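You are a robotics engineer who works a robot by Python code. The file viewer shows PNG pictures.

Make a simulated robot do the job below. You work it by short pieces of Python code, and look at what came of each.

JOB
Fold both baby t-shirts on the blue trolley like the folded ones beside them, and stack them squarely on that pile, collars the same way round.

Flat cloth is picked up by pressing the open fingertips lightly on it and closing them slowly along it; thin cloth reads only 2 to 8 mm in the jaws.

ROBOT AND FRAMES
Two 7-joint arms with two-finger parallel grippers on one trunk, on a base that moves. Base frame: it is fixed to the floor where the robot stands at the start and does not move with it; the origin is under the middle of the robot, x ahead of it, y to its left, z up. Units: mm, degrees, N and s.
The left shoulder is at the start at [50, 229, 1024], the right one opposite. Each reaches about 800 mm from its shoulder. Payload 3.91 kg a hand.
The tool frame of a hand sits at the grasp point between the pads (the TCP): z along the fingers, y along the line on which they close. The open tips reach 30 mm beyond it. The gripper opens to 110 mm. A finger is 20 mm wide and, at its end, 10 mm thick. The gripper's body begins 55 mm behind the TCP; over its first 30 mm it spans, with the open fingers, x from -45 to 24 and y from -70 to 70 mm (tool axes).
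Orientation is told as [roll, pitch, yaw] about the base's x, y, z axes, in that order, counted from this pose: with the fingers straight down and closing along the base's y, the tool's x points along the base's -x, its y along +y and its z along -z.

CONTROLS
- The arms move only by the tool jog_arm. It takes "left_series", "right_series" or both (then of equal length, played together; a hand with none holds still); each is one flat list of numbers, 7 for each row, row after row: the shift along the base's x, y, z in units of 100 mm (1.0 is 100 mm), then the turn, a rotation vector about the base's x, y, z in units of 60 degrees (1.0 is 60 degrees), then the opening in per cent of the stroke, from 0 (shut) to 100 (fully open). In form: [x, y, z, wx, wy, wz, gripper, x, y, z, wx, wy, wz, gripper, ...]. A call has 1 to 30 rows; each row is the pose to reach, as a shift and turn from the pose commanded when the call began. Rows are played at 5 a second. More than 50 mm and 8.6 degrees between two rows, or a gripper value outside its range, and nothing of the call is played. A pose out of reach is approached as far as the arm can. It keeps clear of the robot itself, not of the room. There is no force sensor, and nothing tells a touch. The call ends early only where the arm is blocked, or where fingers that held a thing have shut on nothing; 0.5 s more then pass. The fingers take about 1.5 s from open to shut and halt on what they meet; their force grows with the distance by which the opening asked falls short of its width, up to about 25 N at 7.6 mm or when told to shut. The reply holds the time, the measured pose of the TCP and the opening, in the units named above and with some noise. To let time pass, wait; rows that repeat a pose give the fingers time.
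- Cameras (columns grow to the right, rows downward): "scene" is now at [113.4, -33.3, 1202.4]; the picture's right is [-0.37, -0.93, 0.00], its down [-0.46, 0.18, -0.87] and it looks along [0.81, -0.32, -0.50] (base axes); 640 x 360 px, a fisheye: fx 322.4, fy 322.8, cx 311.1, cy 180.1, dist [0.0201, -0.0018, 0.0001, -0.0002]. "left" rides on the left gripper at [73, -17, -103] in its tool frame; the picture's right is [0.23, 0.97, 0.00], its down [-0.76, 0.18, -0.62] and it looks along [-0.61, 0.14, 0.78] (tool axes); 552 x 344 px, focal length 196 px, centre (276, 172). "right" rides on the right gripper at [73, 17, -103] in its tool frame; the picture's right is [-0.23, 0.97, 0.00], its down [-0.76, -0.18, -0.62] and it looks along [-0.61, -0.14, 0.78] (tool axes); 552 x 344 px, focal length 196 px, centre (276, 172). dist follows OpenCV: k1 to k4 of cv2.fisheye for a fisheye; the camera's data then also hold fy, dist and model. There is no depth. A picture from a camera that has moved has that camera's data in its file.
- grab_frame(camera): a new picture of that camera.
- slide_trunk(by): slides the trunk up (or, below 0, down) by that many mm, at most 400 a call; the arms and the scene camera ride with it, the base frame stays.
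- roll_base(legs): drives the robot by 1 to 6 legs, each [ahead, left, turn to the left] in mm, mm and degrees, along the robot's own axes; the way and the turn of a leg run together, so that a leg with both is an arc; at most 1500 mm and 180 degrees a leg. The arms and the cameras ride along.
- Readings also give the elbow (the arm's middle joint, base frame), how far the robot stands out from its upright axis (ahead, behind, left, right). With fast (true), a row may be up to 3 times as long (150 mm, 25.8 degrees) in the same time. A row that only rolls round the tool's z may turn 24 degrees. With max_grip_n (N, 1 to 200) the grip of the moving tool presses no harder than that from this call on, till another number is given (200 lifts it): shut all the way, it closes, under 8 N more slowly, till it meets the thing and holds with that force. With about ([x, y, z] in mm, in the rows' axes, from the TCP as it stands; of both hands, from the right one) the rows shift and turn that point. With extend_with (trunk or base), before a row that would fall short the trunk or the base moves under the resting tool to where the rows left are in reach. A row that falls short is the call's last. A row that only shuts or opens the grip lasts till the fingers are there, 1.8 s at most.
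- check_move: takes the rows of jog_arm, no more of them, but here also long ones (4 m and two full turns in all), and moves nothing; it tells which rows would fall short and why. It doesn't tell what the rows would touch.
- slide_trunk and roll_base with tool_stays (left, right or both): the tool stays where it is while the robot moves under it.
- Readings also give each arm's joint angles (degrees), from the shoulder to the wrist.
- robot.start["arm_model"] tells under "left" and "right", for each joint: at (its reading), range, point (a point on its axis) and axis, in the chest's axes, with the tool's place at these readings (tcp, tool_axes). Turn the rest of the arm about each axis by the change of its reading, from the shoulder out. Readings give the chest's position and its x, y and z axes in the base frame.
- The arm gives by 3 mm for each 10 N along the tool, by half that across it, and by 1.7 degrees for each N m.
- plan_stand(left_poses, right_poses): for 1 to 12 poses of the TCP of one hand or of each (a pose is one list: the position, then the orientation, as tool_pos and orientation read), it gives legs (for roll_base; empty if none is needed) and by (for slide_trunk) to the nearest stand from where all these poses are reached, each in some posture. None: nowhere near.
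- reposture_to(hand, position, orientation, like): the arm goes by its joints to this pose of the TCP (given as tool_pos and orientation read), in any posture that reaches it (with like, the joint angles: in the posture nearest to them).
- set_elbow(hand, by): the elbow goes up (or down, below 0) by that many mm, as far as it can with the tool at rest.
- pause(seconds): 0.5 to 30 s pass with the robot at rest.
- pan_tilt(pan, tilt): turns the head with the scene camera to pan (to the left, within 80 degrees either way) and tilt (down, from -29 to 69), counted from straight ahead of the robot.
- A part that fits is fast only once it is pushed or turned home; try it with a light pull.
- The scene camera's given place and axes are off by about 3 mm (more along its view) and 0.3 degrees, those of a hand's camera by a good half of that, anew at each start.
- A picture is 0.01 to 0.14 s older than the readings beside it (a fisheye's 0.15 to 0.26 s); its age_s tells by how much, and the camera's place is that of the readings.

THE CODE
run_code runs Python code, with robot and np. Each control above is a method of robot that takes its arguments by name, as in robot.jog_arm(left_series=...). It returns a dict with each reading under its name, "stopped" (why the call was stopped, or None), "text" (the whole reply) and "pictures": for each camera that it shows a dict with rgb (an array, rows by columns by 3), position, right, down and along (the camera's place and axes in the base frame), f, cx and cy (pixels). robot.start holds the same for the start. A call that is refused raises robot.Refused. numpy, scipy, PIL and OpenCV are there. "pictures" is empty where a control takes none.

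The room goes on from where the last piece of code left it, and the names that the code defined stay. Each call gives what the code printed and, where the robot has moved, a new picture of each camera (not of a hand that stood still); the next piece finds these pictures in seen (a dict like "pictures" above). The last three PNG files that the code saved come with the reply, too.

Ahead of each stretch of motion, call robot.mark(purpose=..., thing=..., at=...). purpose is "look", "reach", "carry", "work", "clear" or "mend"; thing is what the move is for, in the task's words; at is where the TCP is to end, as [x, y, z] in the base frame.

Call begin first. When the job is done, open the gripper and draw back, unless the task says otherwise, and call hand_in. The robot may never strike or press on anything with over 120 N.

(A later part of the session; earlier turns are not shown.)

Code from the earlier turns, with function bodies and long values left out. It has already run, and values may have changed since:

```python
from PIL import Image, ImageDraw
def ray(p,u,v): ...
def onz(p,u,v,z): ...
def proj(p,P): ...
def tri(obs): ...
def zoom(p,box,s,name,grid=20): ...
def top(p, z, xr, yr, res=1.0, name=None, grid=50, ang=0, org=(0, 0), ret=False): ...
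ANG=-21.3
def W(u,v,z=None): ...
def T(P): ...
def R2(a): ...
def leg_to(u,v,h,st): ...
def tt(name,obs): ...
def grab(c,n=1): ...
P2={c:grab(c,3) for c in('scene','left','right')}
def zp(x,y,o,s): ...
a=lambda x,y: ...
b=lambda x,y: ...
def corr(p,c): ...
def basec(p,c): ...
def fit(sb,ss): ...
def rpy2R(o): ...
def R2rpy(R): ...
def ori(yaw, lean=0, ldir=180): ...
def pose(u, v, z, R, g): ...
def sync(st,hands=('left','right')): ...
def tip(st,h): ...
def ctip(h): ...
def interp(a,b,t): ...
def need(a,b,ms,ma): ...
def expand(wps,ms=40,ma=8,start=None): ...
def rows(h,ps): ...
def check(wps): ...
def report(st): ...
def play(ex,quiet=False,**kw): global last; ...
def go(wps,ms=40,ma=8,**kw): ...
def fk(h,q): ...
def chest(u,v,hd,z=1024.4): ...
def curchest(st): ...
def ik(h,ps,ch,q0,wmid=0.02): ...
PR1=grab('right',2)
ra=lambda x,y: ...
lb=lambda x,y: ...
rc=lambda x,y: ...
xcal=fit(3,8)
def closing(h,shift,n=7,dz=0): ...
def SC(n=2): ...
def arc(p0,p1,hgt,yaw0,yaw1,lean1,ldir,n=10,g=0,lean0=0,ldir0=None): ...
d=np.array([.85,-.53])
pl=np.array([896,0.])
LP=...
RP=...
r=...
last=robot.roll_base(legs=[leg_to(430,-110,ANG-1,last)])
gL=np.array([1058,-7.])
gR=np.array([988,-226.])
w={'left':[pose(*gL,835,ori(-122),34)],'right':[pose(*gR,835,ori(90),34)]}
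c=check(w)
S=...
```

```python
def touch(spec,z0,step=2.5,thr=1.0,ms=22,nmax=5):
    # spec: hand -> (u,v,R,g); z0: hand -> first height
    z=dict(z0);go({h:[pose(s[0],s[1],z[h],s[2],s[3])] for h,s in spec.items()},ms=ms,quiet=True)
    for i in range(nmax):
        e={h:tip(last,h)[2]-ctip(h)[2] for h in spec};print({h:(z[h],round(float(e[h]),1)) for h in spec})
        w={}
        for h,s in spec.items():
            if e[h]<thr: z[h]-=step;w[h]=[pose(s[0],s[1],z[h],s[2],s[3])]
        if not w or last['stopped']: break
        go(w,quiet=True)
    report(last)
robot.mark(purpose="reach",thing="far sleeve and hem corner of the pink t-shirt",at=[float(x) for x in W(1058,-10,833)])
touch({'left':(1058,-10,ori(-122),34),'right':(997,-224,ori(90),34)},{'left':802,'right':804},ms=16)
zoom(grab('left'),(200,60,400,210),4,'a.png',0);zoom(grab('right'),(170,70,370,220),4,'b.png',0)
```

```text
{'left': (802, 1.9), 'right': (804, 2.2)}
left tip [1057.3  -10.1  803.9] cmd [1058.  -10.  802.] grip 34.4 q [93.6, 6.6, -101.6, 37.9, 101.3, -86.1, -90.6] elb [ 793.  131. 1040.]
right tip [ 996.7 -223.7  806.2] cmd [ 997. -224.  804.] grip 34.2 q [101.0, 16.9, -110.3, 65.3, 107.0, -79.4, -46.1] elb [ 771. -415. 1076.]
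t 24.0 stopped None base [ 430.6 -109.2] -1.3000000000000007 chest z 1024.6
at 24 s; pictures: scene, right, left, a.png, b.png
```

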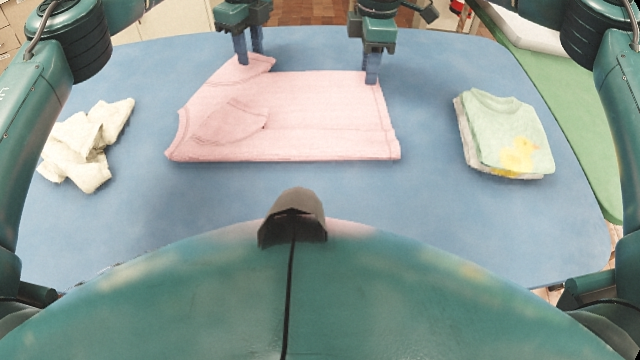

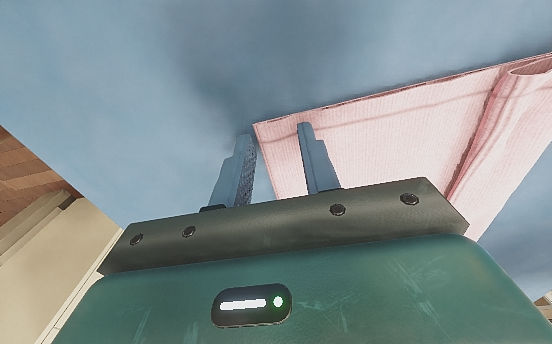

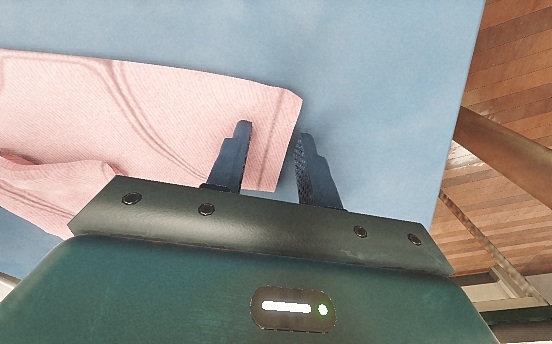

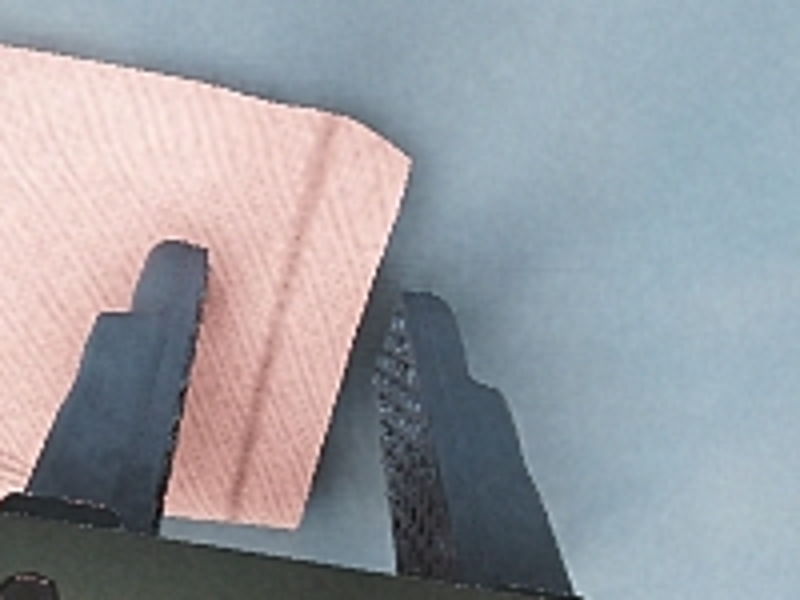

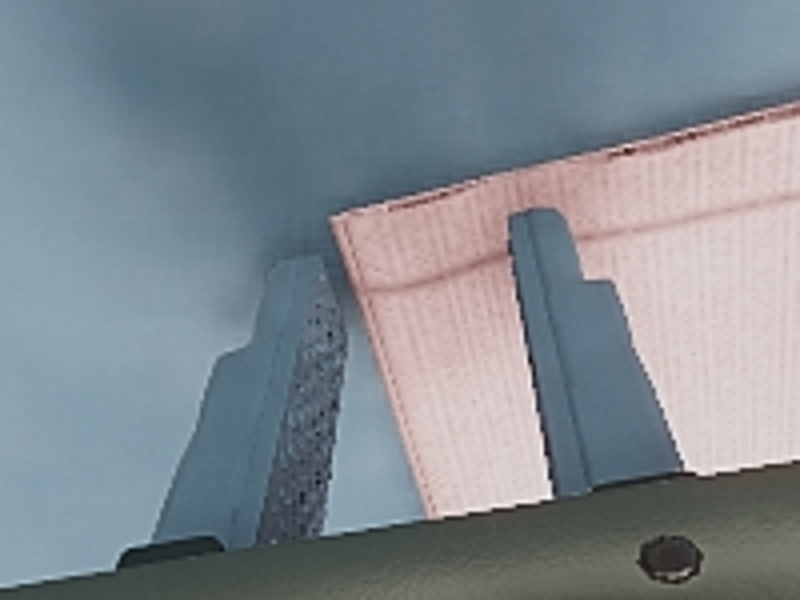

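```python
robot.mark(purpose="work",thing="fold the far side of the pink t-shirt in",at=[float(x) for x in W(842,0,850)])
play({'left':closing('left',14*np.array([-.85,.53]),dz=0.3),'right':closing('right',[-14,0],dz=0.5)})
if min(last['left_grip_width'],last['right_grip_width'])>1.5:
    a0=ctip('left');b0=ctip('right')
    wl=arc([a0[0],a0[1],804],[842,-3,820],86,-122,-58,20,180)
    wr=arc([b0[0],b0[1],806],[912,-224,817],26,90,90,25,180)
    c=check({'left':wl,'right':wr});print(c)
    if c.startswith('every'): play({'left':wl,'right':wr})
S=SC();top(S,810,(700,1100),(-300,200),0.5,'a.png',50,ANG)
```

```text
left tip [1045.9   -3.2  804.2] cmd [1046.1   -2.6  802.3] grip 4.5 q [95.4, 10.9, -103.9, 46.5, 102.8, -84.3, -86.7] elb [ 791.  154. 1049.]
right tip [ 983.5 -223.6  806.8] cmd [ 983.  -224.   804.5] grip 4.5 q [101.9, 19.0, -110.2, 70.5, 106.3, -78.6, -43.2] elb [ 767. -426. 1079.]
t 25.9 stopped None base [ 430.7 -109.1] -1.3000000000000007 chest z 1024.5
every row is in reach
left tip [841.8  -3.  820.4] cmd [842.  -3. 820.] grip 3.9 q [111.6, 36.0, -112.3, 126.8, 77.9, -72.5, 35.3] elb [ 732.  283. 1114.]
right tip [ 912.  -223.8  817.3] cmd [ 912. -224.  817.] grip 4.5 q [113.3, 31.3, -118.3, 114.6, 75.6, -64.1, -4.1] elb [ 728. -488. 1125.]
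t 28.4 stopped None base [ 430.7 -109.1] -1.3000000000000007 chest z 1024.9
at 28 s; pictures: scene, right, left, a.png
```

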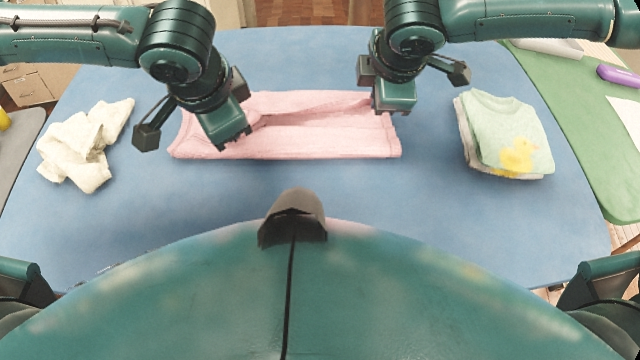

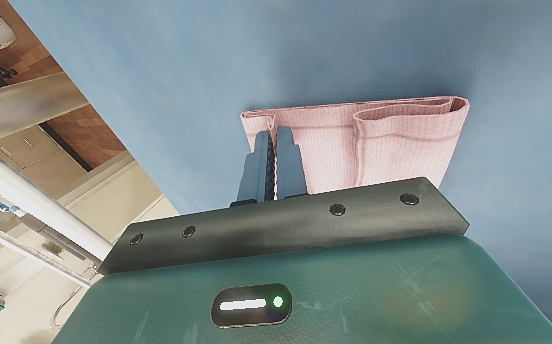

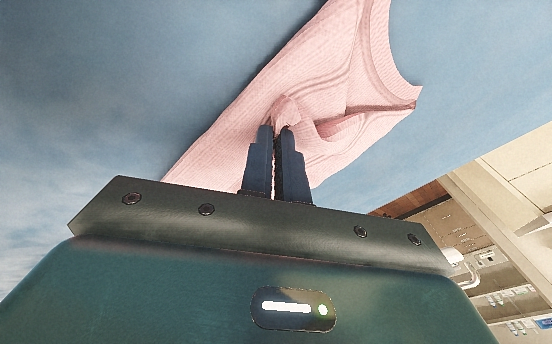

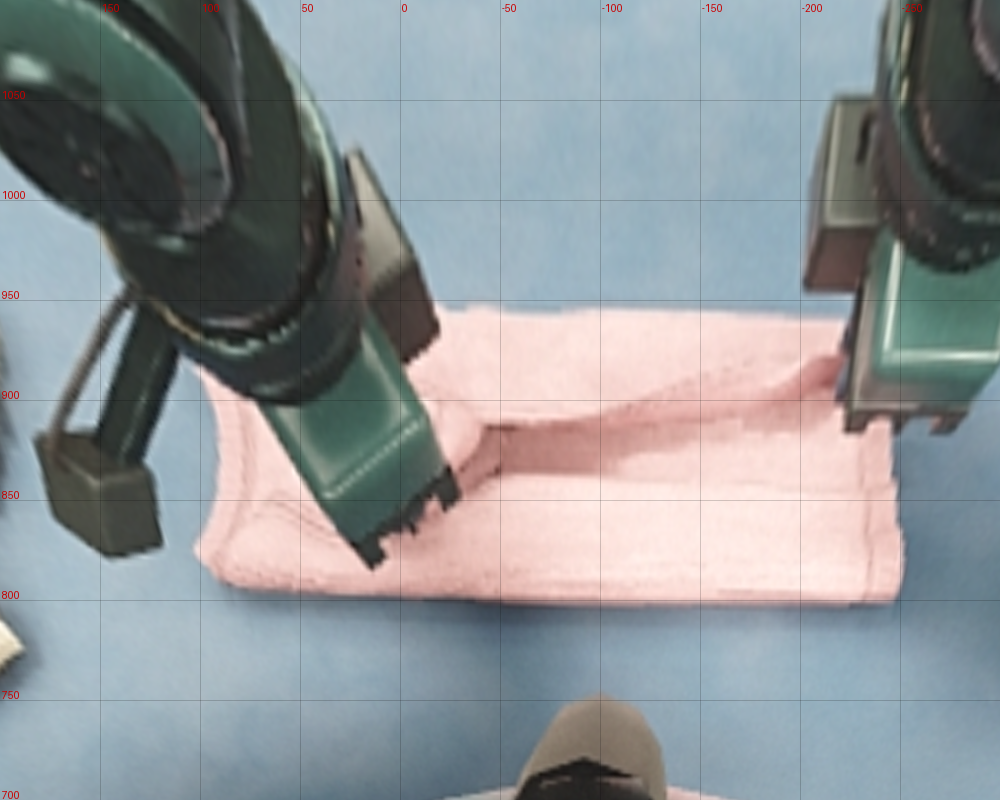

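```python
d=-np.array([.85,.53]);pl=np.array([841,-3.])
w={'left':[pose(*pl,820,ori(-58,12,180),0),pose(*(pl+12*d),822,ori(-58,5,180),24),pose(*(pl+12*d),822,ori(-58,5,180),24),pose(*(pl+34*d),826,ori(-58),26),pose(850,20,880,ori(-80),34),pose(920,130,900,ori(-150),34)],
   'right':[pose(910,-224,817,ori(90,14,180),0),pose(898,-224,818,ori(90,7,180),24),pose(898,-224,818,ori(90,7,180),24),pose(873,-224,821,ori(90),26),pose(860,-224,880,ori(80),34),pose(830,-230,920,ori(30),34)]}
print(check(w))
robot.mark(purpose="clear",thing="far side of the pink t-shirt",at=[float(x) for x in w['left'][-1][0]])
go(w,ms=[10,6,10,12,35,35])
S=SC();top(S,810,(700,1100),(-300,200),0.5,'a.png',50,ANG)
zoom(grab('left',2),(0,0,552,250),2.5,'b.png',0)
```

```text
every row is in reach
left tip [920.4 130.  900.3] cmd [920. 130. 900.] grip 33.9 q [108.3, 47.7, -98.5, 93.2, 102.8, -94.5, -104.0] elb [ 700.  333. 1092.]
right tip [ 829.7 -229.9  920.1] cmd [ 830. -230.  920.] grip 34.2 q [127.5, 32.7, -113.4, 108.6, 119.3, -79.8, 35.9] elb [ 692. -493. 1184.]
t 32.9 stopped None base [ 430.6 -109.2] -1.3000000000000007 chest z 1025.1
at 33 s; pictures: scene, right, left, a.png, b.png
```

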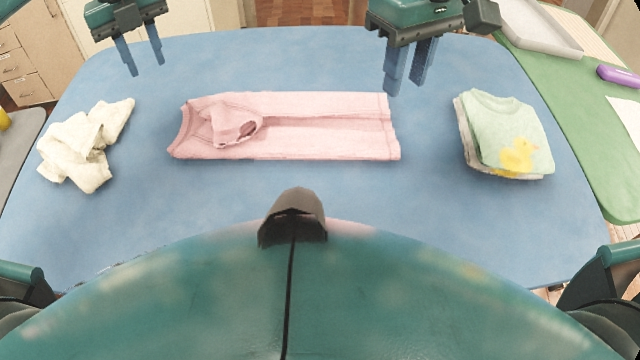

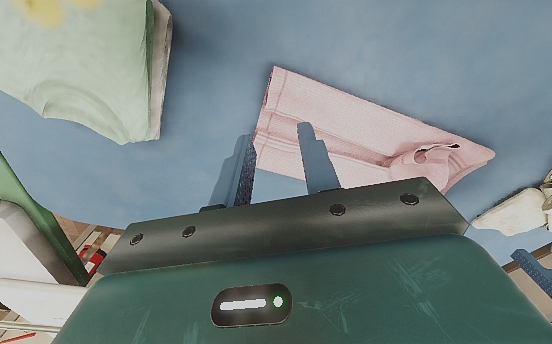

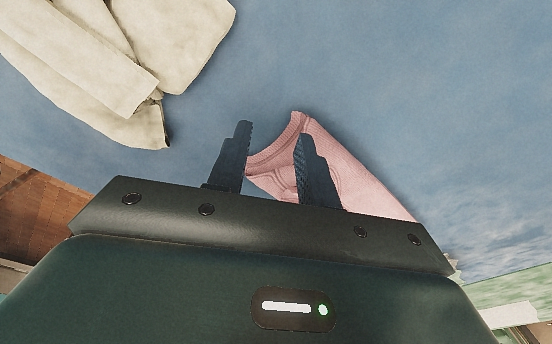

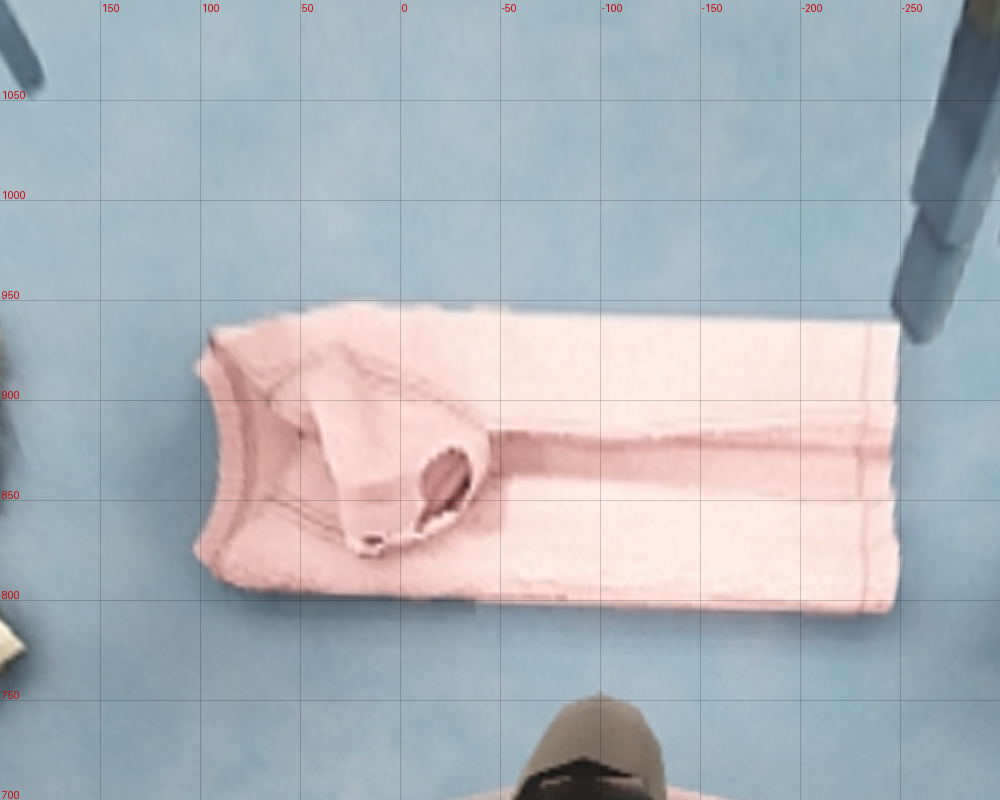

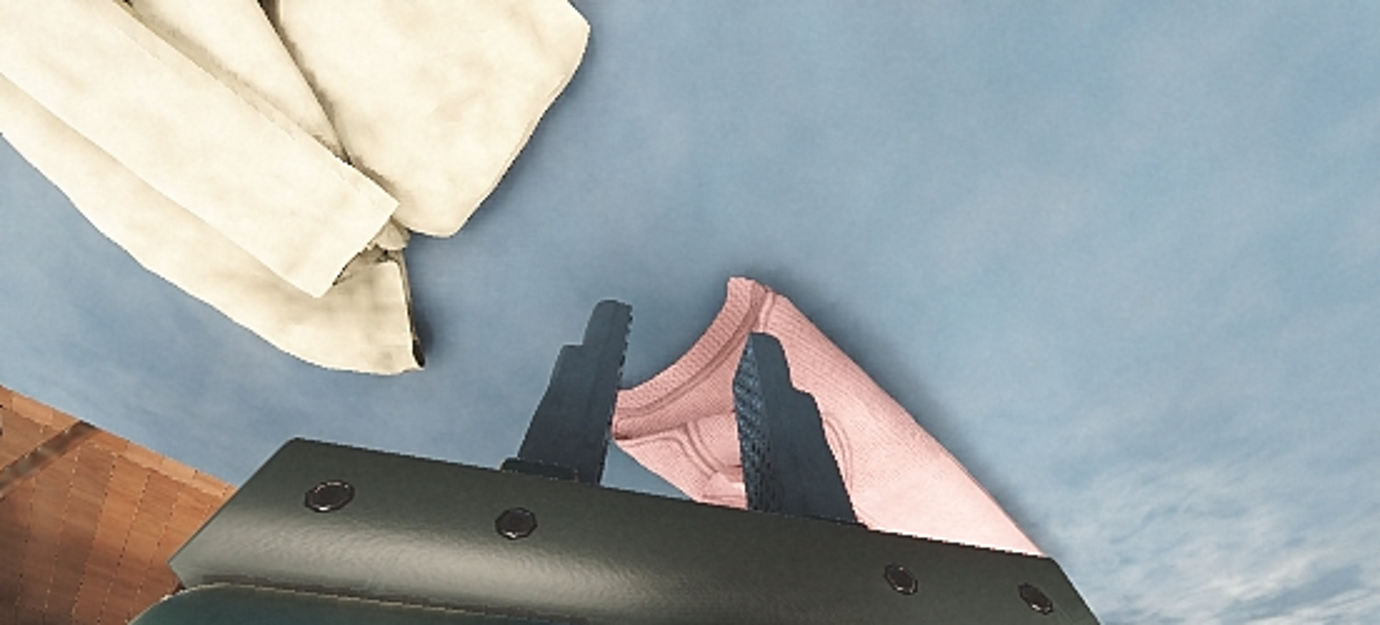

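```python
def seq(uL,uR,lL,lR,lR2,yL=-180,yR=0):
    wl=[pose(uL+20,-100,920,ori(yL,lL,0),34),pose(uL,-235,805,ori(yL,lL,0),34),pose(uL,-160,920,ori(yL,lL,0),0),pose(uL,-70,950,ori(yL,lL,0),0),pose(uL,60,830,ori(yL,lL,0),0)]
    wr=[pose(uR-40,-235,850,ori(yR,lR,180),34),pose(uR,-235,805,ori(yR,lR,180),34),pose(uR,-160,920,ori(yR,lR2,180),0),pose(uR,-70,950,ori(yR,lR2,180),0),pose(uR,60,830,ori(yR,lR2,180),0)]
    return {'left':wl,'right':wr}
for a in[(925,808,0,0,0),(925,808,0,10,10),(925,808,0,20,20),(925,808,0,30,30),(925,808,-10,30,30)]:
    print(a,check(seq(*a)))
```

```text
(925, 808, 0, 0, 0) every row is in reach
(925, 808, 0, 10, 10) every row is in reach
(925, 808, 0, 20, 20) every row is in reach
(925, 808, 0, 30, 30) right hand would fall short: row 1, 2 (row 1: joint 4 at its end (1 is at the shoulder); short by 12.0 mm and 5.0 degrees; another posture of the arm reaches the last pose; with extend_with the robot looks for a place from which the rows are in reach)
(925, 808, -10, 30, 30) right hand would fall short: row 1, 2 (row 1: joint 4 at its end (1 is at the shoulder); short by 12.0 mm and 5.0 degrees; another posture of the arm reaches the last pose; with extend_with the robot looks for a place from which the rows are in reach)
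at 33 s; pictures: scene
```

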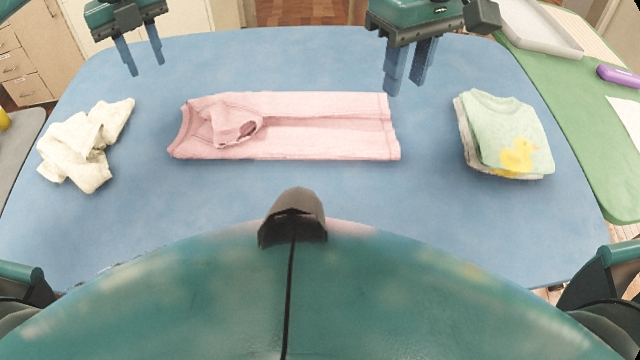

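```python
print(check(seq(870,860,0,0,0)))
def segd(a,b,c,d):
    t=np.linspace(0,1,25)[:,None];P=a+(b-a)*t;Q=c+(d-c)*t
    return np.linalg.norm(P[:,None]-Q[None],axis=2).min()
def links(h,ps,ch,q0):
    q,e,el=ik(h,ps,ch,q0);p,R,pts=fk(h,q);o,Rc=ch
    return q,e,[T(o+Rc@x) for x in(pts[3],pts[5],p-55*R[:,2])]
def clear(w,ch=None):
    ch=ch or curchest(last);q={h:np.array(last[h+'_joint angles']) for h in w}
    for i in range(len(w['left'])):
        L={};E={}
        for h in w: q[h],E[h],L[h]=links(h,w[h][i],ch,q[h])
        a,b=L['left'],L['right']
        print(i,'err %d %d'%(E['left'],E['right']),'fore-fore %d Lfore-Rhand %d Rfore-Lhand %d hand-hand %d'%(segd(a[0],a[1],b[0],b[1]),segd(a[0],a[1],b[1],b[2]),segd(b[0],b[1],a[1],a[2]),segd(a[1],a[2],b[1],b[2])),q['left'].round(),q['right'].round())
for a in[(925,808,0,0,0),(925,808,0,15,15)]: print(a);clear(seq(*a))
# size of the wrist in the scene picture taken at the first pinch: about 72 px across at this distance
print(np.linalg.norm(W(695,0,1023)-P2['scene']['position'])*72/322)
```

```text
left hand would fall short: row 2 (row 2: the arm would meet the other arm; short by 112.0 mm and 0.0 degrees; another posture of the arm reaches the last pose; with extend_with the robot looks for a place from which the rows are in reach)
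right hand would fall short: row 2 (row 2: the arm would meet the other arm; short by 30.0 mm and 0.0 degrees; another posture of the arm reaches the last pose; with extend_with the robot looks for a place from which the rows are in reach)
(925, 808, 0, 0, 0)
0 err 0 0 fore-fore 233 Lfore-Rhand 233 Rfore-Lhand 222 hand-hand 222 [ 108.   11.  -96.   70.  107.  -93. -120.] [ 108.   40. -100.  126.  102.  -84.   82.]
1 err 0 0 fore-fore 103 Lfore-Rhand 103 Rfore-Lhand 117 hand-hand 116 [  92.  -12.  -93.   52.   93.  -88. -115.] [  99.   38. -100.  118.   94.  -83.   77.]
2 err 0 0 fore-fore 103 Lfore-Rhand 102 Rfore-Lhand 117 hand-hand 116 [ 107.    2.  -95.   66.  108.  -93. -115.] [115.  24. -96. 107. 113. -87.  80.]
3 err 0 0 fore-fore 99 Lfore-Rhand 99 Rfore-Lhand 117 hand-hand 116 [ 113.   17.  -97.   77.  111.  -95. -119.] [117.   7. -93.  92. 117. -89.  82.]
4 err 0 0 fore-fore 91 Lfore-Rhand 91 Rfore-Lhand 117 hand-hand 116 [  99.   39.  -98.   94.   97.  -87. -125.] [ 98. -17. -94.  71. 100. -86.  86.]
(925, 808, 0, 15, 15)
0 err 0 0 fore-fore 280 Lfore-Rhand 280 Rfore-Lhand 270 hand-hand 250 [ 108.   11.  -96.   70.  107.  -93. -120.] [ 110.   41. -100.  137.   87.  -82.   94.]
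1 err 0 0 fore-fore 153 Lfore-Rhand 151 Rfore-Lhand 174 hand-hand 138 [  92.  -12.  -93.   52.   93.  -88. -115.] [  99.   41. -101.  130.   77.  -82.   89.]
2 err 0 0 fore-fore 152 Lfore-Rhand 148 Rfore-Lhand 174 hand-hand 139 [ 107.    2.  -95.   66.  108.  -93. -115.] [118.  25. -97. 118. 100. -83.  91.]
3 err 0 0 fore-fore 147 Lfore-Rhand 143 Rfore-Lhand 174 hand-hand 139 [ 113.   17.  -97.   77.  111.  -95. -119.] [121.   8. -94. 103. 105. -84.  93.]
4 err 0 0 fore-fore 136 Lfore-Rhand 135 Rfore-Lhand 174 hand-hand 139 [  99.   39.  -98.   94.   97.  -87. -125.] [101. -16. -96.  82.  87. -84.  98.]
62.439634447552336
at 33 s; pictures: scene
```

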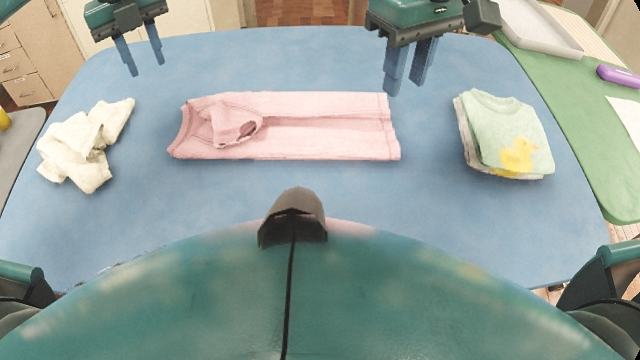

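```python
w={'left':[pose(928,-60,905,ori(-172),36),pose(925,-235,845,ori(-180),36)],'right':[pose(812,-232,870,ori(8,4,180),36),pose(814,-232,845,ori(0,4,180),36)]}
c=check(w);print(c)
robot.mark(purpose="reach",thing="hem corners of the pink t-shirt",at=[float(x) for x in W(925,-235,838)])
go(w,ms=[42,35])
PL=grab('left',2);PR=grab('right',2);S=SC()
ims=[np.array(top(p,811,(760,990),(-300,-120),0.35,None,20,ANG)) for p in (S,PL,PR)]
Image.fromarray(np.hstack(ims)).save('a.png')
```

```text
every row is in reach
left tip [ 924.5 -234.8  844.9] cmd [ 925. -235.  845.] grip 33.9 q [98.9, -12.9, -96.8, 51.0, 102.1, -88.7, -115.8] elb [ 776.   27. 1067.]
right tip [ 813.7 -232.2  844.8] cmd [ 814. -232.  845.] grip 34.2 q [127.5, 31.5, -124.3, 119.2, 109.5, -64.3, 73.5] elb [ 695. -490. 1181.]
t 35.6 stopped None base [ 430.7 -109.1] -1.3000000000000007 chest z 1023.9
at 36 s; pictures: scene, right, left, a.png
```

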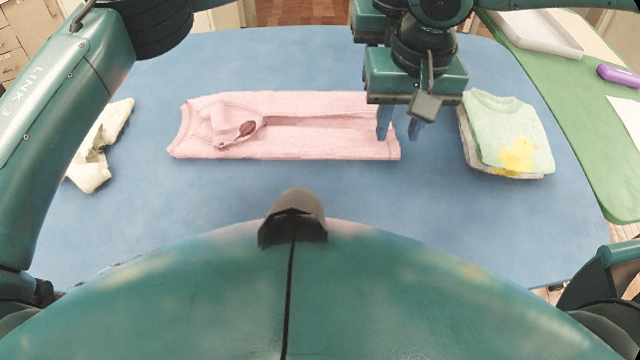

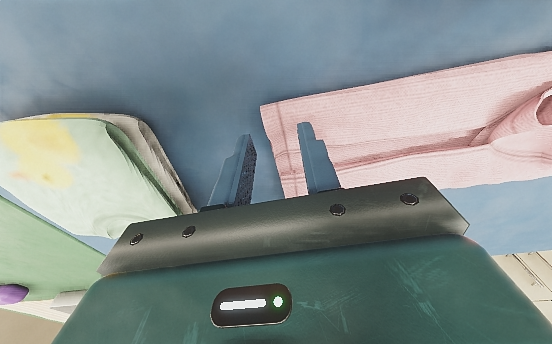

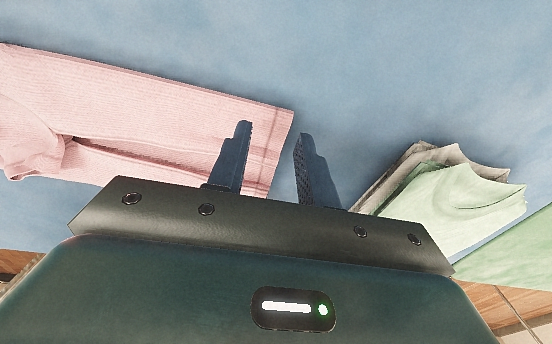

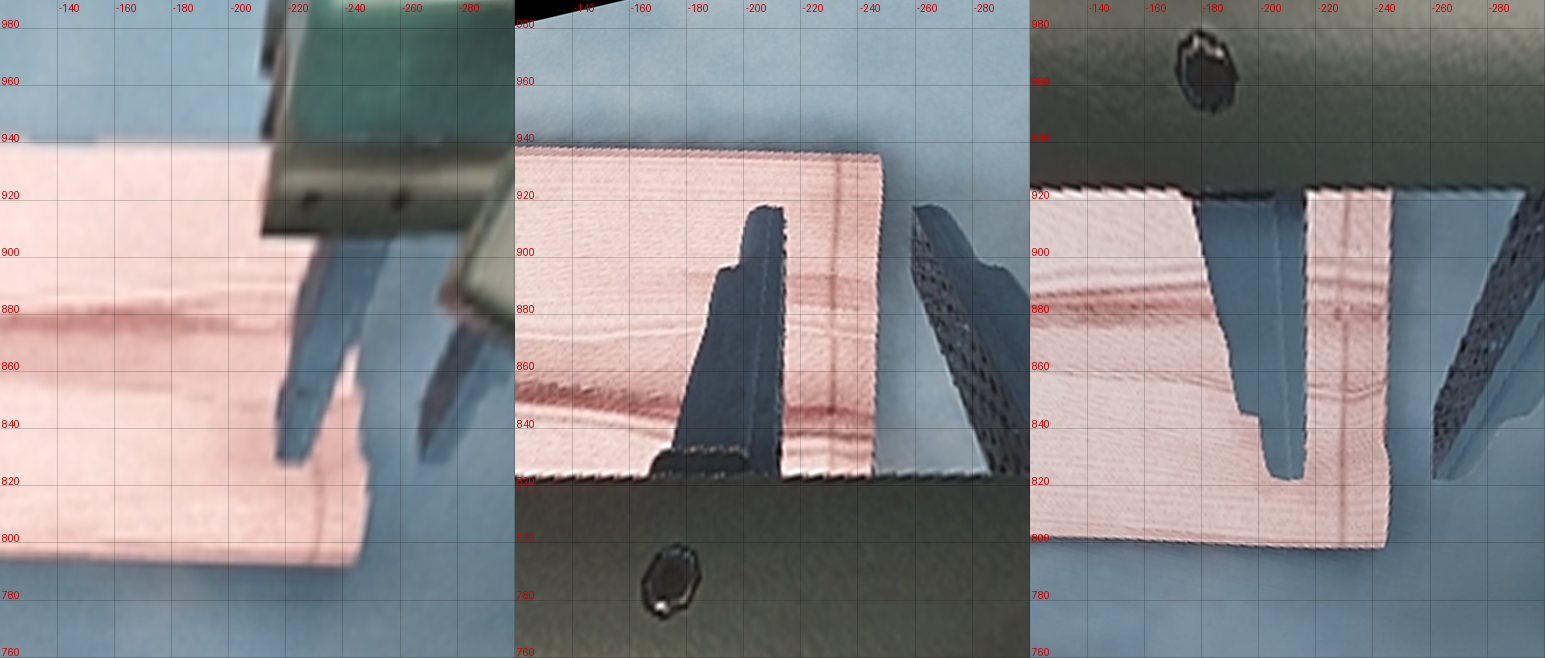

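```python
def o2(yaw,lu=0,lv=0):
    return ori(yaw,np.hypot(lu,lv),np.degrees(np.arctan2(lv,lu)))
spec={'left':(922,-239,o2(-180,0,-4),36),'right':(813,-233,o2(0,-3,-4),36)}
c=check({h:[pose(s[0],s[1],805,s[2],s[3])] for h,s in spec.items()});print(c)
if c.startswith('every'):
    touch(spec,{'left':803.5,'right':806},ms=16,step=2)
    robot.mark(purpose="work",thing="pinch the hem corners of the pink t-shirt",at=[float(x) for x in W(922,-225,835)])
    play({'left':closing('left',[0,13]),'right':closing('right',[0,13])})
    zoom(grab('left'),(200,60,400,210),4,'a.png',0);zoom(grab('right'),(170,70,370,220),4,'b.png',0)
```

```text
every row is in reach
{'left': (803.5, 0.9), 'right': (806, 1.1)}
{'left': (801.5, 2.4), 'right': (806, 0.9)}
{'left': (801.5, 2.4), 'right': (804, 2.0)}
left tip [ 921.7 -238.9  803.9] cmd [ 922.  -239.   801.5] grip 33.9 q [95.4, -17.1, -101.2, 46.4, 100.9, -87.8, -116.5] elb [ 771.    5. 1048.]
right tip [ 812.7 -232.9  806. ] cmd [ 813. -233.  804.] grip 34.2 q [122.2, 33.7, -126.7, 120.3, 104.1, -58.2, 74.0] elb [ 704. -500. 1156.]
t 37.7 stopped None base [ 430.7 -109.1] -1.3000000000000007 chest z 1024.4
left tip [ 921.4 -226.4  804.8] cmd [ 922.  -226.   801.5] grip 5.6 q [95.7, -14.4, -100.9, 50.0, 100.7, -88.0, -115.6] elb [ 775.   19. 1050.]
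right tip [ 812.8 -220.   806.7] cmd [ 813. -220.  804.] grip 6.2 q [121.7, 31.5, -125.6, 119.7, 104.1, -57.9, 75.9] elb [ 711. -490. 1158.]
t 39.5 stopped None base [ 430.7 -109.1] -1.3000000000000007 chest z 1024.4
at 40 s; pictures: scene, right, left, a.png, b.png
```

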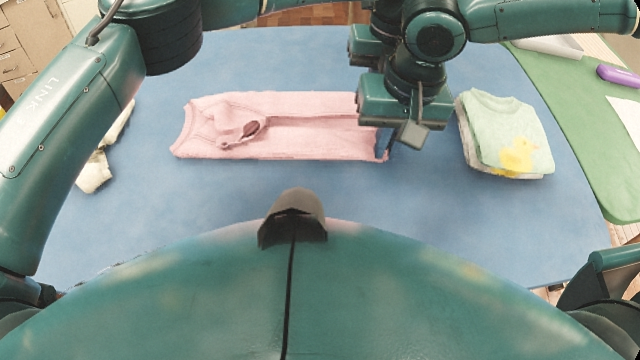

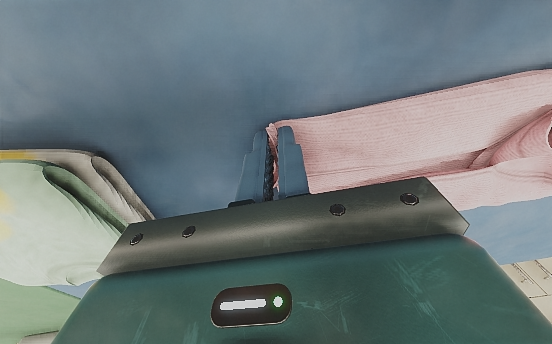

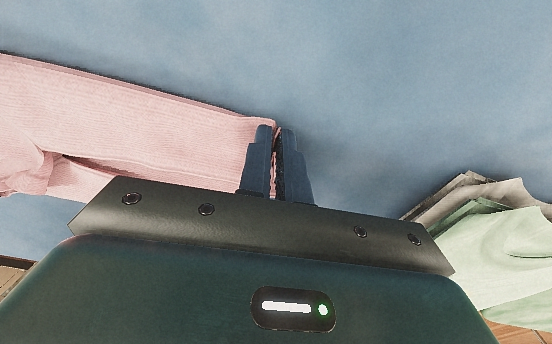

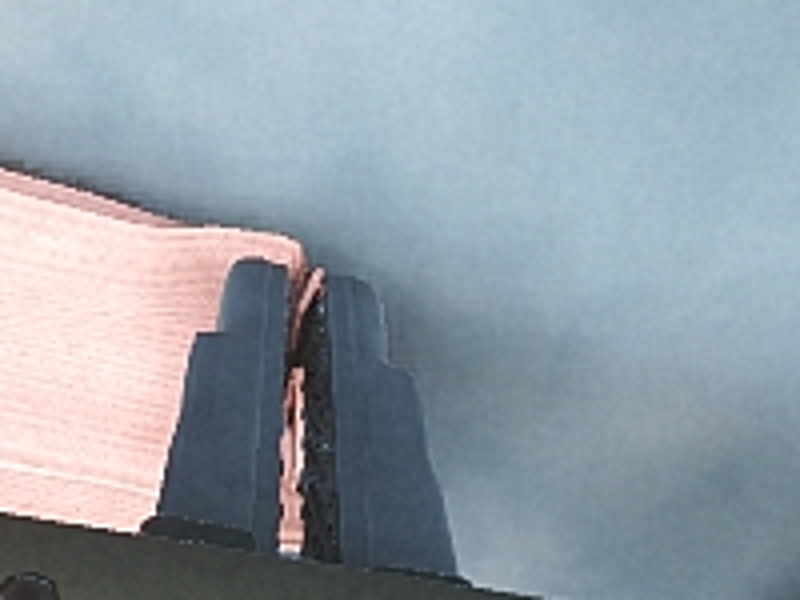

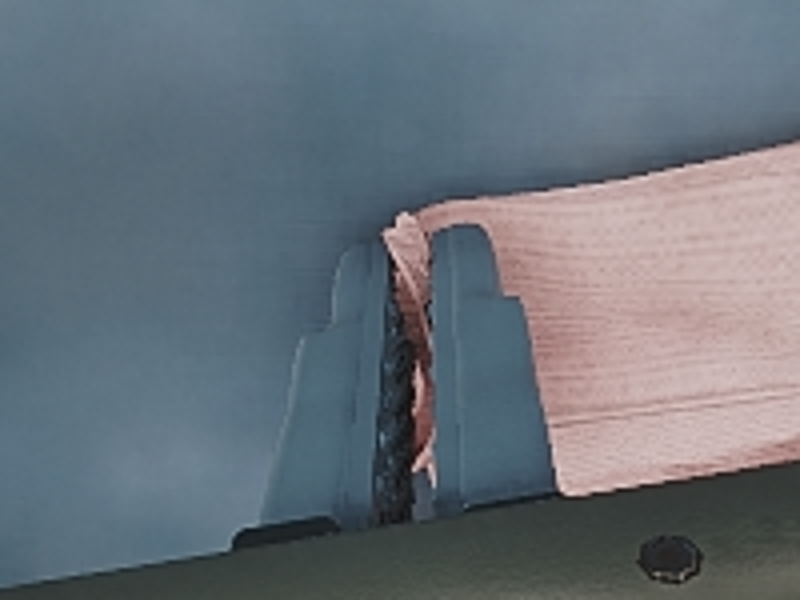

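```python
def arc2(p0,p1,hgt,f,n=12,g=0):
    o=[]
    for k in range(1,n+1):
        t=k/n;a=np.pi*t;s=0.75*(1-np.cos(a))/2+0.25*t
        p=np.array(p0,float)+(np.array(p1)-np.array(p0,float))*s;p[2]+=hgt*np.sin(a)
        o.append(pose(*p,f(t),g))
    return o
for lvR in(10,5,0):
    wl=arc2([922,-226,805],[925,58,826],112,lambda t:o2(-180,2*t,-4+(lvR+9)*t),14)
    wr=arc2([813,-220,807],[818,60,827],112,lambda t:o2(0,-3-4*t,-4+(lvR+4)*t),14)
    c=check({'left':wl,'right':wr});print(lvR,c)
    if c.startswith('every'): break
if c.startswith('every'):
    robot.mark(purpose="work",thing="fold the pink t-shirt in half",at=[float(x) for x in wl[-1][0]])
    play({'left':wl,'right':wr})
    S=SC();top(S,815,(700,1100),(-300,200),0.5,'a.png',50,ANG)
```

```text
10 every row is in reach
left tip [924.5  58.  825.9] cmd [925.  58. 826.] grip 5.0 q [93.4, 45.8, -92.9, 92.9, 103.9, -79.8, -133.2] elb [ 717.  325. 1040.]
right tip [818.3  59.5 827.8] cmd [818.  60. 827.] grip 5.6 q [93.5, -23.6, -90.8, 63.7, 86.3, -99.0, 85.8] elb [ 753. -200. 1044.]
t 42.9 stopped None base [ 430.6 -109.2] -1.3000000000000007 chest z 1027.8
at 43 s; pictures: scene, right, left, a.png
```

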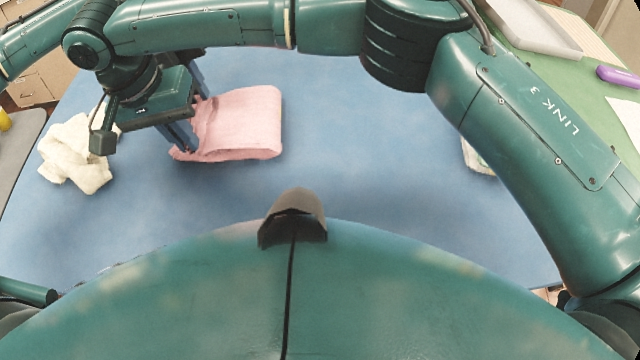

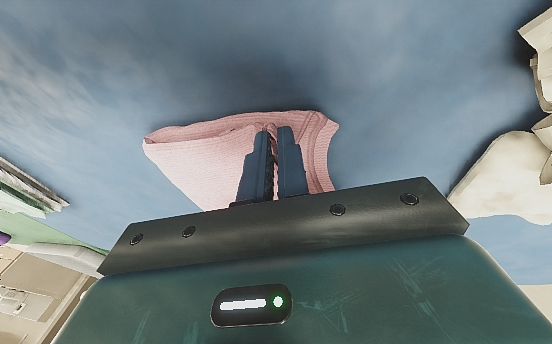

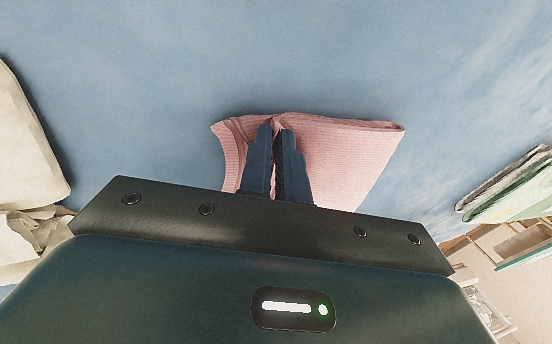

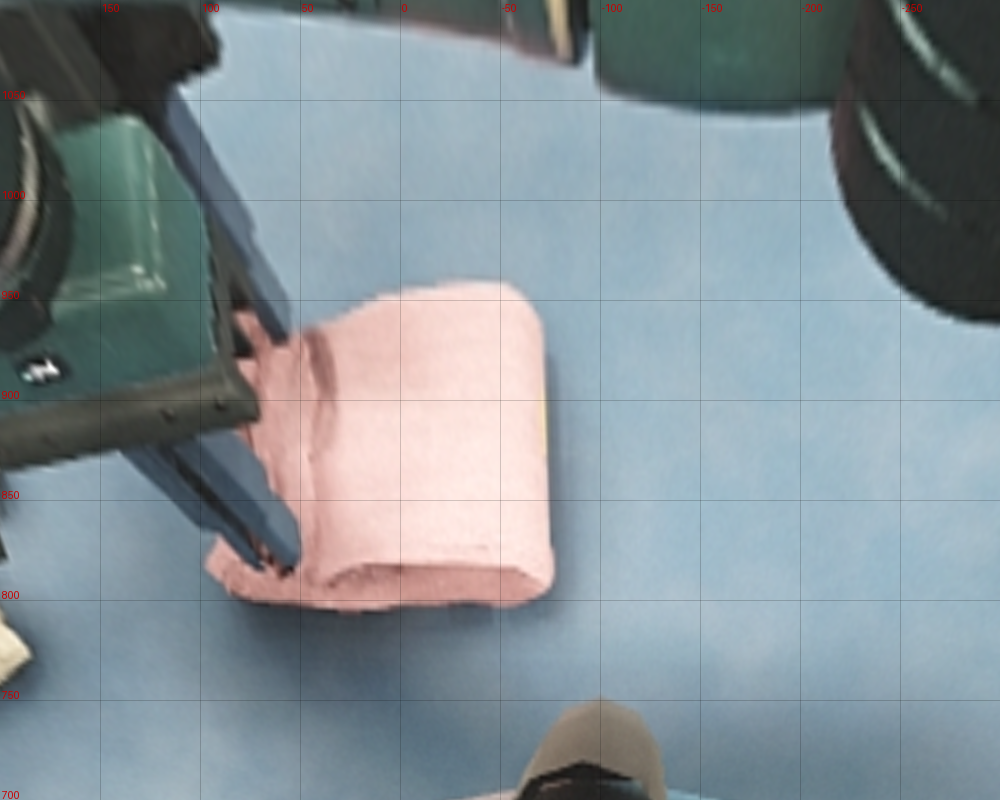

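```python
w={'left':[pose(925,57,821,o2(-180,2,6),0),pose(925,68,822,o2(-180,2,3),24),pose(925,68,822,o2(-180,2,3),24),pose(925,92,824,o2(-180,2,0),26),pose(930,85,880,o2(-180,2,0),40),pose(935,-80,900,o2(-180,2,0),46)],
   'right':[pose(818,59,822,o2(0,-7,6),0),pose(818,70,823,o2(0,-6,1),24),pose(818,70,823,o2(0,-6,1),24),pose(818,94,825,o2(0,-5,-6),26),pose(812,85,880,o2(0,-5,-6),40),pose(805,-80,900,o2(0,-4,-4),46)]}
c=check(w);print(c)
if c.startswith('every'):
    robot.mark(purpose="clear",thing="hem of the pink t-shirt",at=[float(x) for x in w['left'][-1][0]])
    go(w,ms=[10,6,10,12,30,40])
    PL=grab('left',2);PR=grab('right',2);S=SC()
    ims=[np.array(top(p,815,(760,990),(-120,130),0.42,None,20,ANG)) for p in (S,PL,PR)]
    Image.fromarray(np.hstack(ims)).save('a.png')
```

```text
every row is in reach
left tip [935.2 -80.5 900.1] cmd [935. -80. 900.] grip 46.5 q [103.8, 14.1, -93.3, 74.0, 104.7, -94.9, -118.8] elb [ 782.  171. 1096.]
right tip [804.6 -80.  900.7] cmd [805. -80. 900.] grip 46.5 q [95.0, 12.1, -77.6, 103.7, 94.0, -97.9, 91.1] elb [ 780. -389. 1055.]
t 46.6 stopped None base [ 430.6 -109.2] -1.3000000000000007 chest z 1024.3
at 47 s; pictures: scene, right, left, a.png
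```

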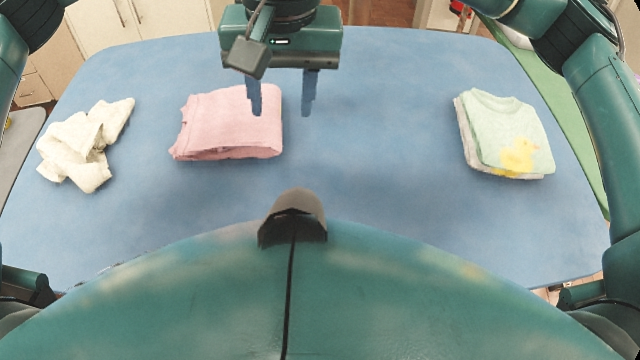

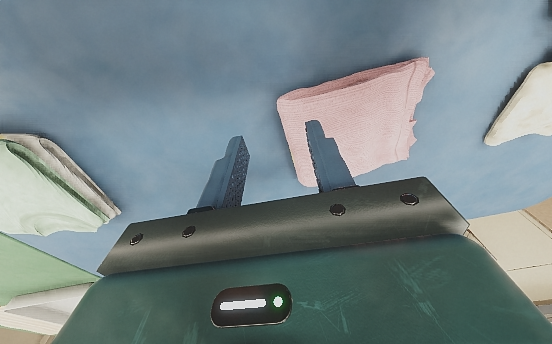

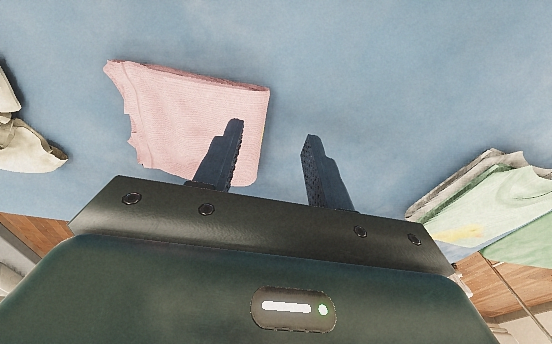

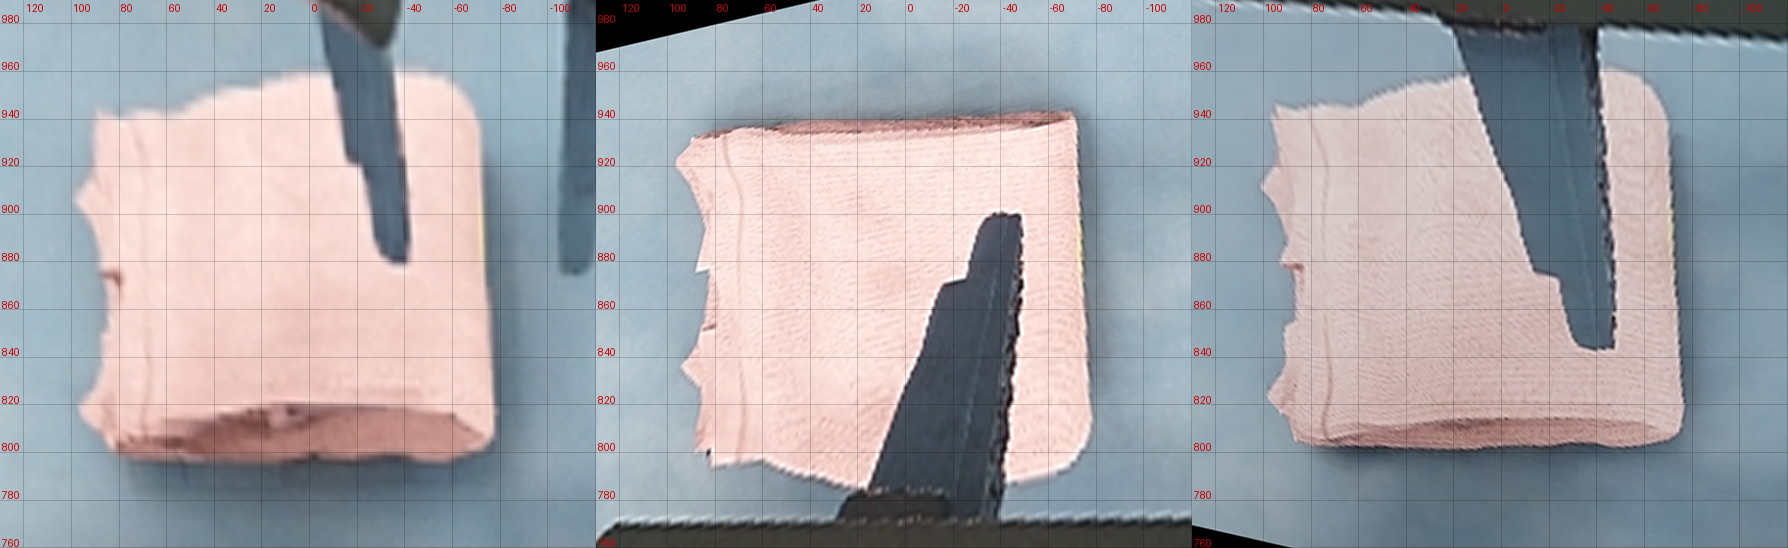

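```python
ims=[np.array(top(p,z,(700,980),(-560,-300),0.45,None,20,ANG)) for p,z in ((S,836),(corr(P2['right'],xcal[12:18]),836),(S,812))]
Image.fromarray(np.hstack(ims)).save('a.png')
def oP(yaw,lean,ax):  # lean toward the near side of an axis pointing at ax
    return ori(yaw+ax,lean,180+ax)
PA=-9.;pa=np.array([np.cos(np.radians(PA)),np.sin(np.radians(PA))]);pb=np.array([-pa[1],pa[0]]);PF=np.array([755,-426.])
def pl(s,z,lean,g=0,hw=54):
    return {'left':pose(*(PF+s*pa+hw*pb),z,oP(-90,lean,PA),g),'right':pose(*(PF+s*pa-hw*pb),z,oP(90,lean,PA),g)}
pp=[pl(185,1000,5),pl(110,930,20),pl(30,853,35),pl(-10,900,20)]
r=robot.plan_stand(**{h+'_poses':[list(p[h][0])+list(R2rpy(p[h][1])) for p in pp] for h in('left','right')});print(r['text'])
for st in[(420,-120,-25),(410,-140,-22),(400,-160,-20),(400,-190,-15)]:
    print(st);clear({h:[p[h] for p in pp] for h in('left','right')},chest(*st))
```

```text
legs: None
by: None
(420, -120, -25)
0 err 8 0 fore-fore 115 Lfore-Rhand 115 Rfore-Lhand 115 hand-hand 113 [ 110.  -21.  -79.    8.   85. -103.  -44.] [ 110.    8.  -93.   33.  100. -102.  -80.]
1 err 0 0 fore-fore 108 Lfore-Rhand 108 Rfore-Lhand 108 hand-hand 108 [111.  -1. -98.  73.  93. -88.  -2.] [106.  39. -92.  93.  90. -82. -51.]
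2 err 0 0 fore-fore 108 Lfore-Rhand 108 Rfore-Lhand 108 hand-hand 108 [ 109.   -6. -104.   96.   76.  -88.   29.] [ 85.  59. -83. 127.  62. -73. -34.]
3 err 0 0 fore-fore 108 Lfore-Rhand 108 Rfore-Lhand 108 hand-hand 108 [115.  -4. -98.  93.  96. -86.  21.] [105.  57. -90. 123.  88. -83. -39.]
(410, -140, -22)
0 err 10 0 fore-fore 117 Lfore-Rhand 117 Rfore-Lhand 117 hand-hand 114 [ 110.  -22.  -79.    8.   85. -103.  -46.] [ 111.   11.  -95.   38.  102. -101.  -75.]
1 err 0 0 fore-fore 108 Lfore-Rhand 108 Rfore-Lhand 108 hand-hand 108 [111.  -1. -97.  73.  92. -88.  -4.] [107.  40. -92.  95.  90. -82. -47.]
2 err 0 0 fore-fore 108 Lfore-Rhand 108 Rfore-Lhand 108 hand-hand 108 [ 109.   -5. -104.   98.   75.  -87.   27.] [ 87.  59. -84. 130.  60. -75. -30.]
3 err 0 0 fore-fore 108 Lfore-Rhand 108 Rfore-Lhand 108 hand-hand 108 [115.  -3. -98.  95.  96. -86.  19.] [106.  57. -91. 125.  88. -84. -34.]
(400, -160, -20)
0 err 9 0 fore-fore 116 Lfore-Rhand 116 Rfore-Lhand 116 hand-hand 113 [ 110.  -22.  -79.    8.   85. -103.  -48.] [ 111.   12.  -95.   40.  103. -101.  -72.]
1 err 0 0 fore-fore 108 Lfore-Rhand 108 Rfore-Lhand 108 hand-hand 108 [111.   0. -97.  74.  92. -87.  -6.] [107.  40. -93.  96.  90. -83. -44.]
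2 err 0 0 fore-fore 108 Lfore-Rhand 108 Rfore-Lhand 108 hand-hand 108 [ 109.   -3. -104.  101.   74.  -86.   26.] [ 88.  58. -86. 130.  60. -76. -25.]
3 err 0 0 fore-fore 108 Lfore-Rhand 108 Rfore-Lhand 108 hand-hand 108 [115.  -1. -98.  97.  95. -85.  17.] [107.  56. -92. 126.  88. -84. -30.]
(400, -190, -15)
0 err 8 0 fore-fore 115 Lfore-Rhand 115 Rfore-Lhand 115 hand-hand 112 [ 111.  -23.  -88.   10.   96. -102.  -50.] [114.  20. -98.  54. 106. -99. -63.]
1 err 0 0 fore-fore 108 Lfore-Rhand 108 Rfore-Lhand 108 hand-hand 108 [111.  -0. -97.  76.  92. -86.  -8.] [109.  44. -94. 103.  89. -84. -37.]
2 err 0 0 fore-fore 108 Lfore-Rhand 108 Rfore-Lhand 108 hand-hand 108 [ 109.   -3. -103.  104.   73.  -85.   25.] [ 91.  60. -89. 136.  58. -80. -17.]
3 err 0 0 fore-fore 108 Lfore-Rhand 108 Rfore-Lhand 108 hand-hand 108 [116.  -1. -97. 100.  95. -84.  16.] [109.  58. -93. 131.  88. -86. -22.]
at 47 s; pictures: scene, a.png
```

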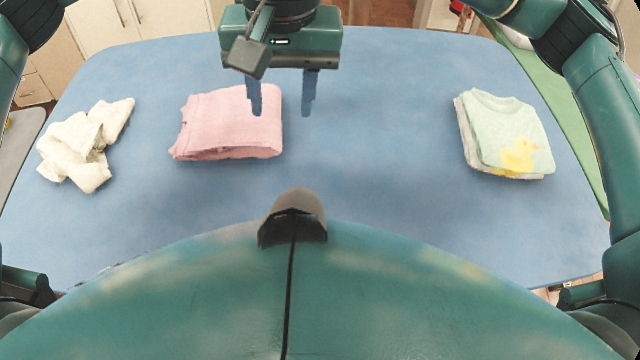

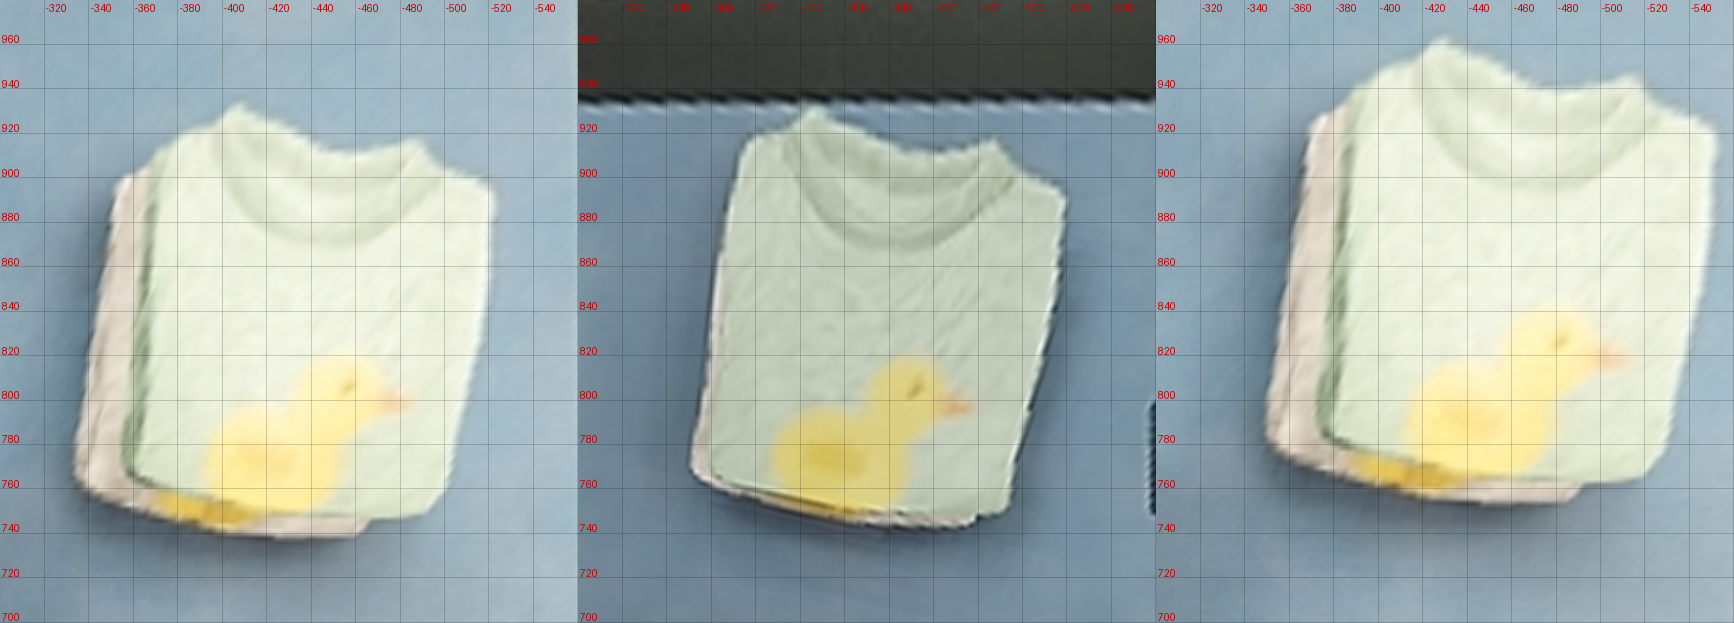

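```python
PA=-8.;pa=np.array([np.cos(np.radians(PA)),np.sin(np.radians(PA))]);pb=np.array([-pa[1],pa[0]]);PF=np.array([751,-423.])
def stand_of(r):
    if r.get('legs') is None: return None
    x,y,h=last['robot x, y, heading'];p=np.array([x,y])
    for a,l,t in r['legs']:
        p=p+R2(h+t/2)@np.array([a,l])*np.sinc(t/360);h+=t
    return T(p).round(),round(h-ANG,1),r['by']
def ps_(pp,hs=('left','right')):
    return stand_of(robot.plan_stand(**{h+'_poses':[list(p[h][0])+list(R2rpy(p[h][1])) for p in pp] for h in hs}))
for pp in([pl(180,1000,25),pl(110,930,25),pl(30,853,30)],[pl(180,1000,25)],[pl(180,1000,35),pl(30,853,35)],[pl(30,853,30)],[pl(180,1000,10)]):
    print(ps_(pp))
for v in(-500,-600,-650,-700,-800):
    print(v,ps_([{'left':pose(900,v,850,ori(-90),0)}],('left',)))
```

```text
(array([ 352., -257.]), -16.3, 200.0)
(array([ 427., -259.]), -16.3, 0.0)
(array([ 350., -332.]), -1.3, 100.0)
(array([ 431., -109.]), -16.3, 100.0)
(array([ 427., -259.]), -16.3, 100.0)
-500 (array([ 352., -257.]), -61.3, 0.0)
-600 (array([ 350., -332.]), -61.3, 0.0)
-650 (array([ 340., -782.]), -16.3, 0.0)
-700 (array([ 340., -782.]), -16.3, 0.0)
-800 (array([ 339., -857.]), -16.3, 0.0)
at 47 s; pictures: scene
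```

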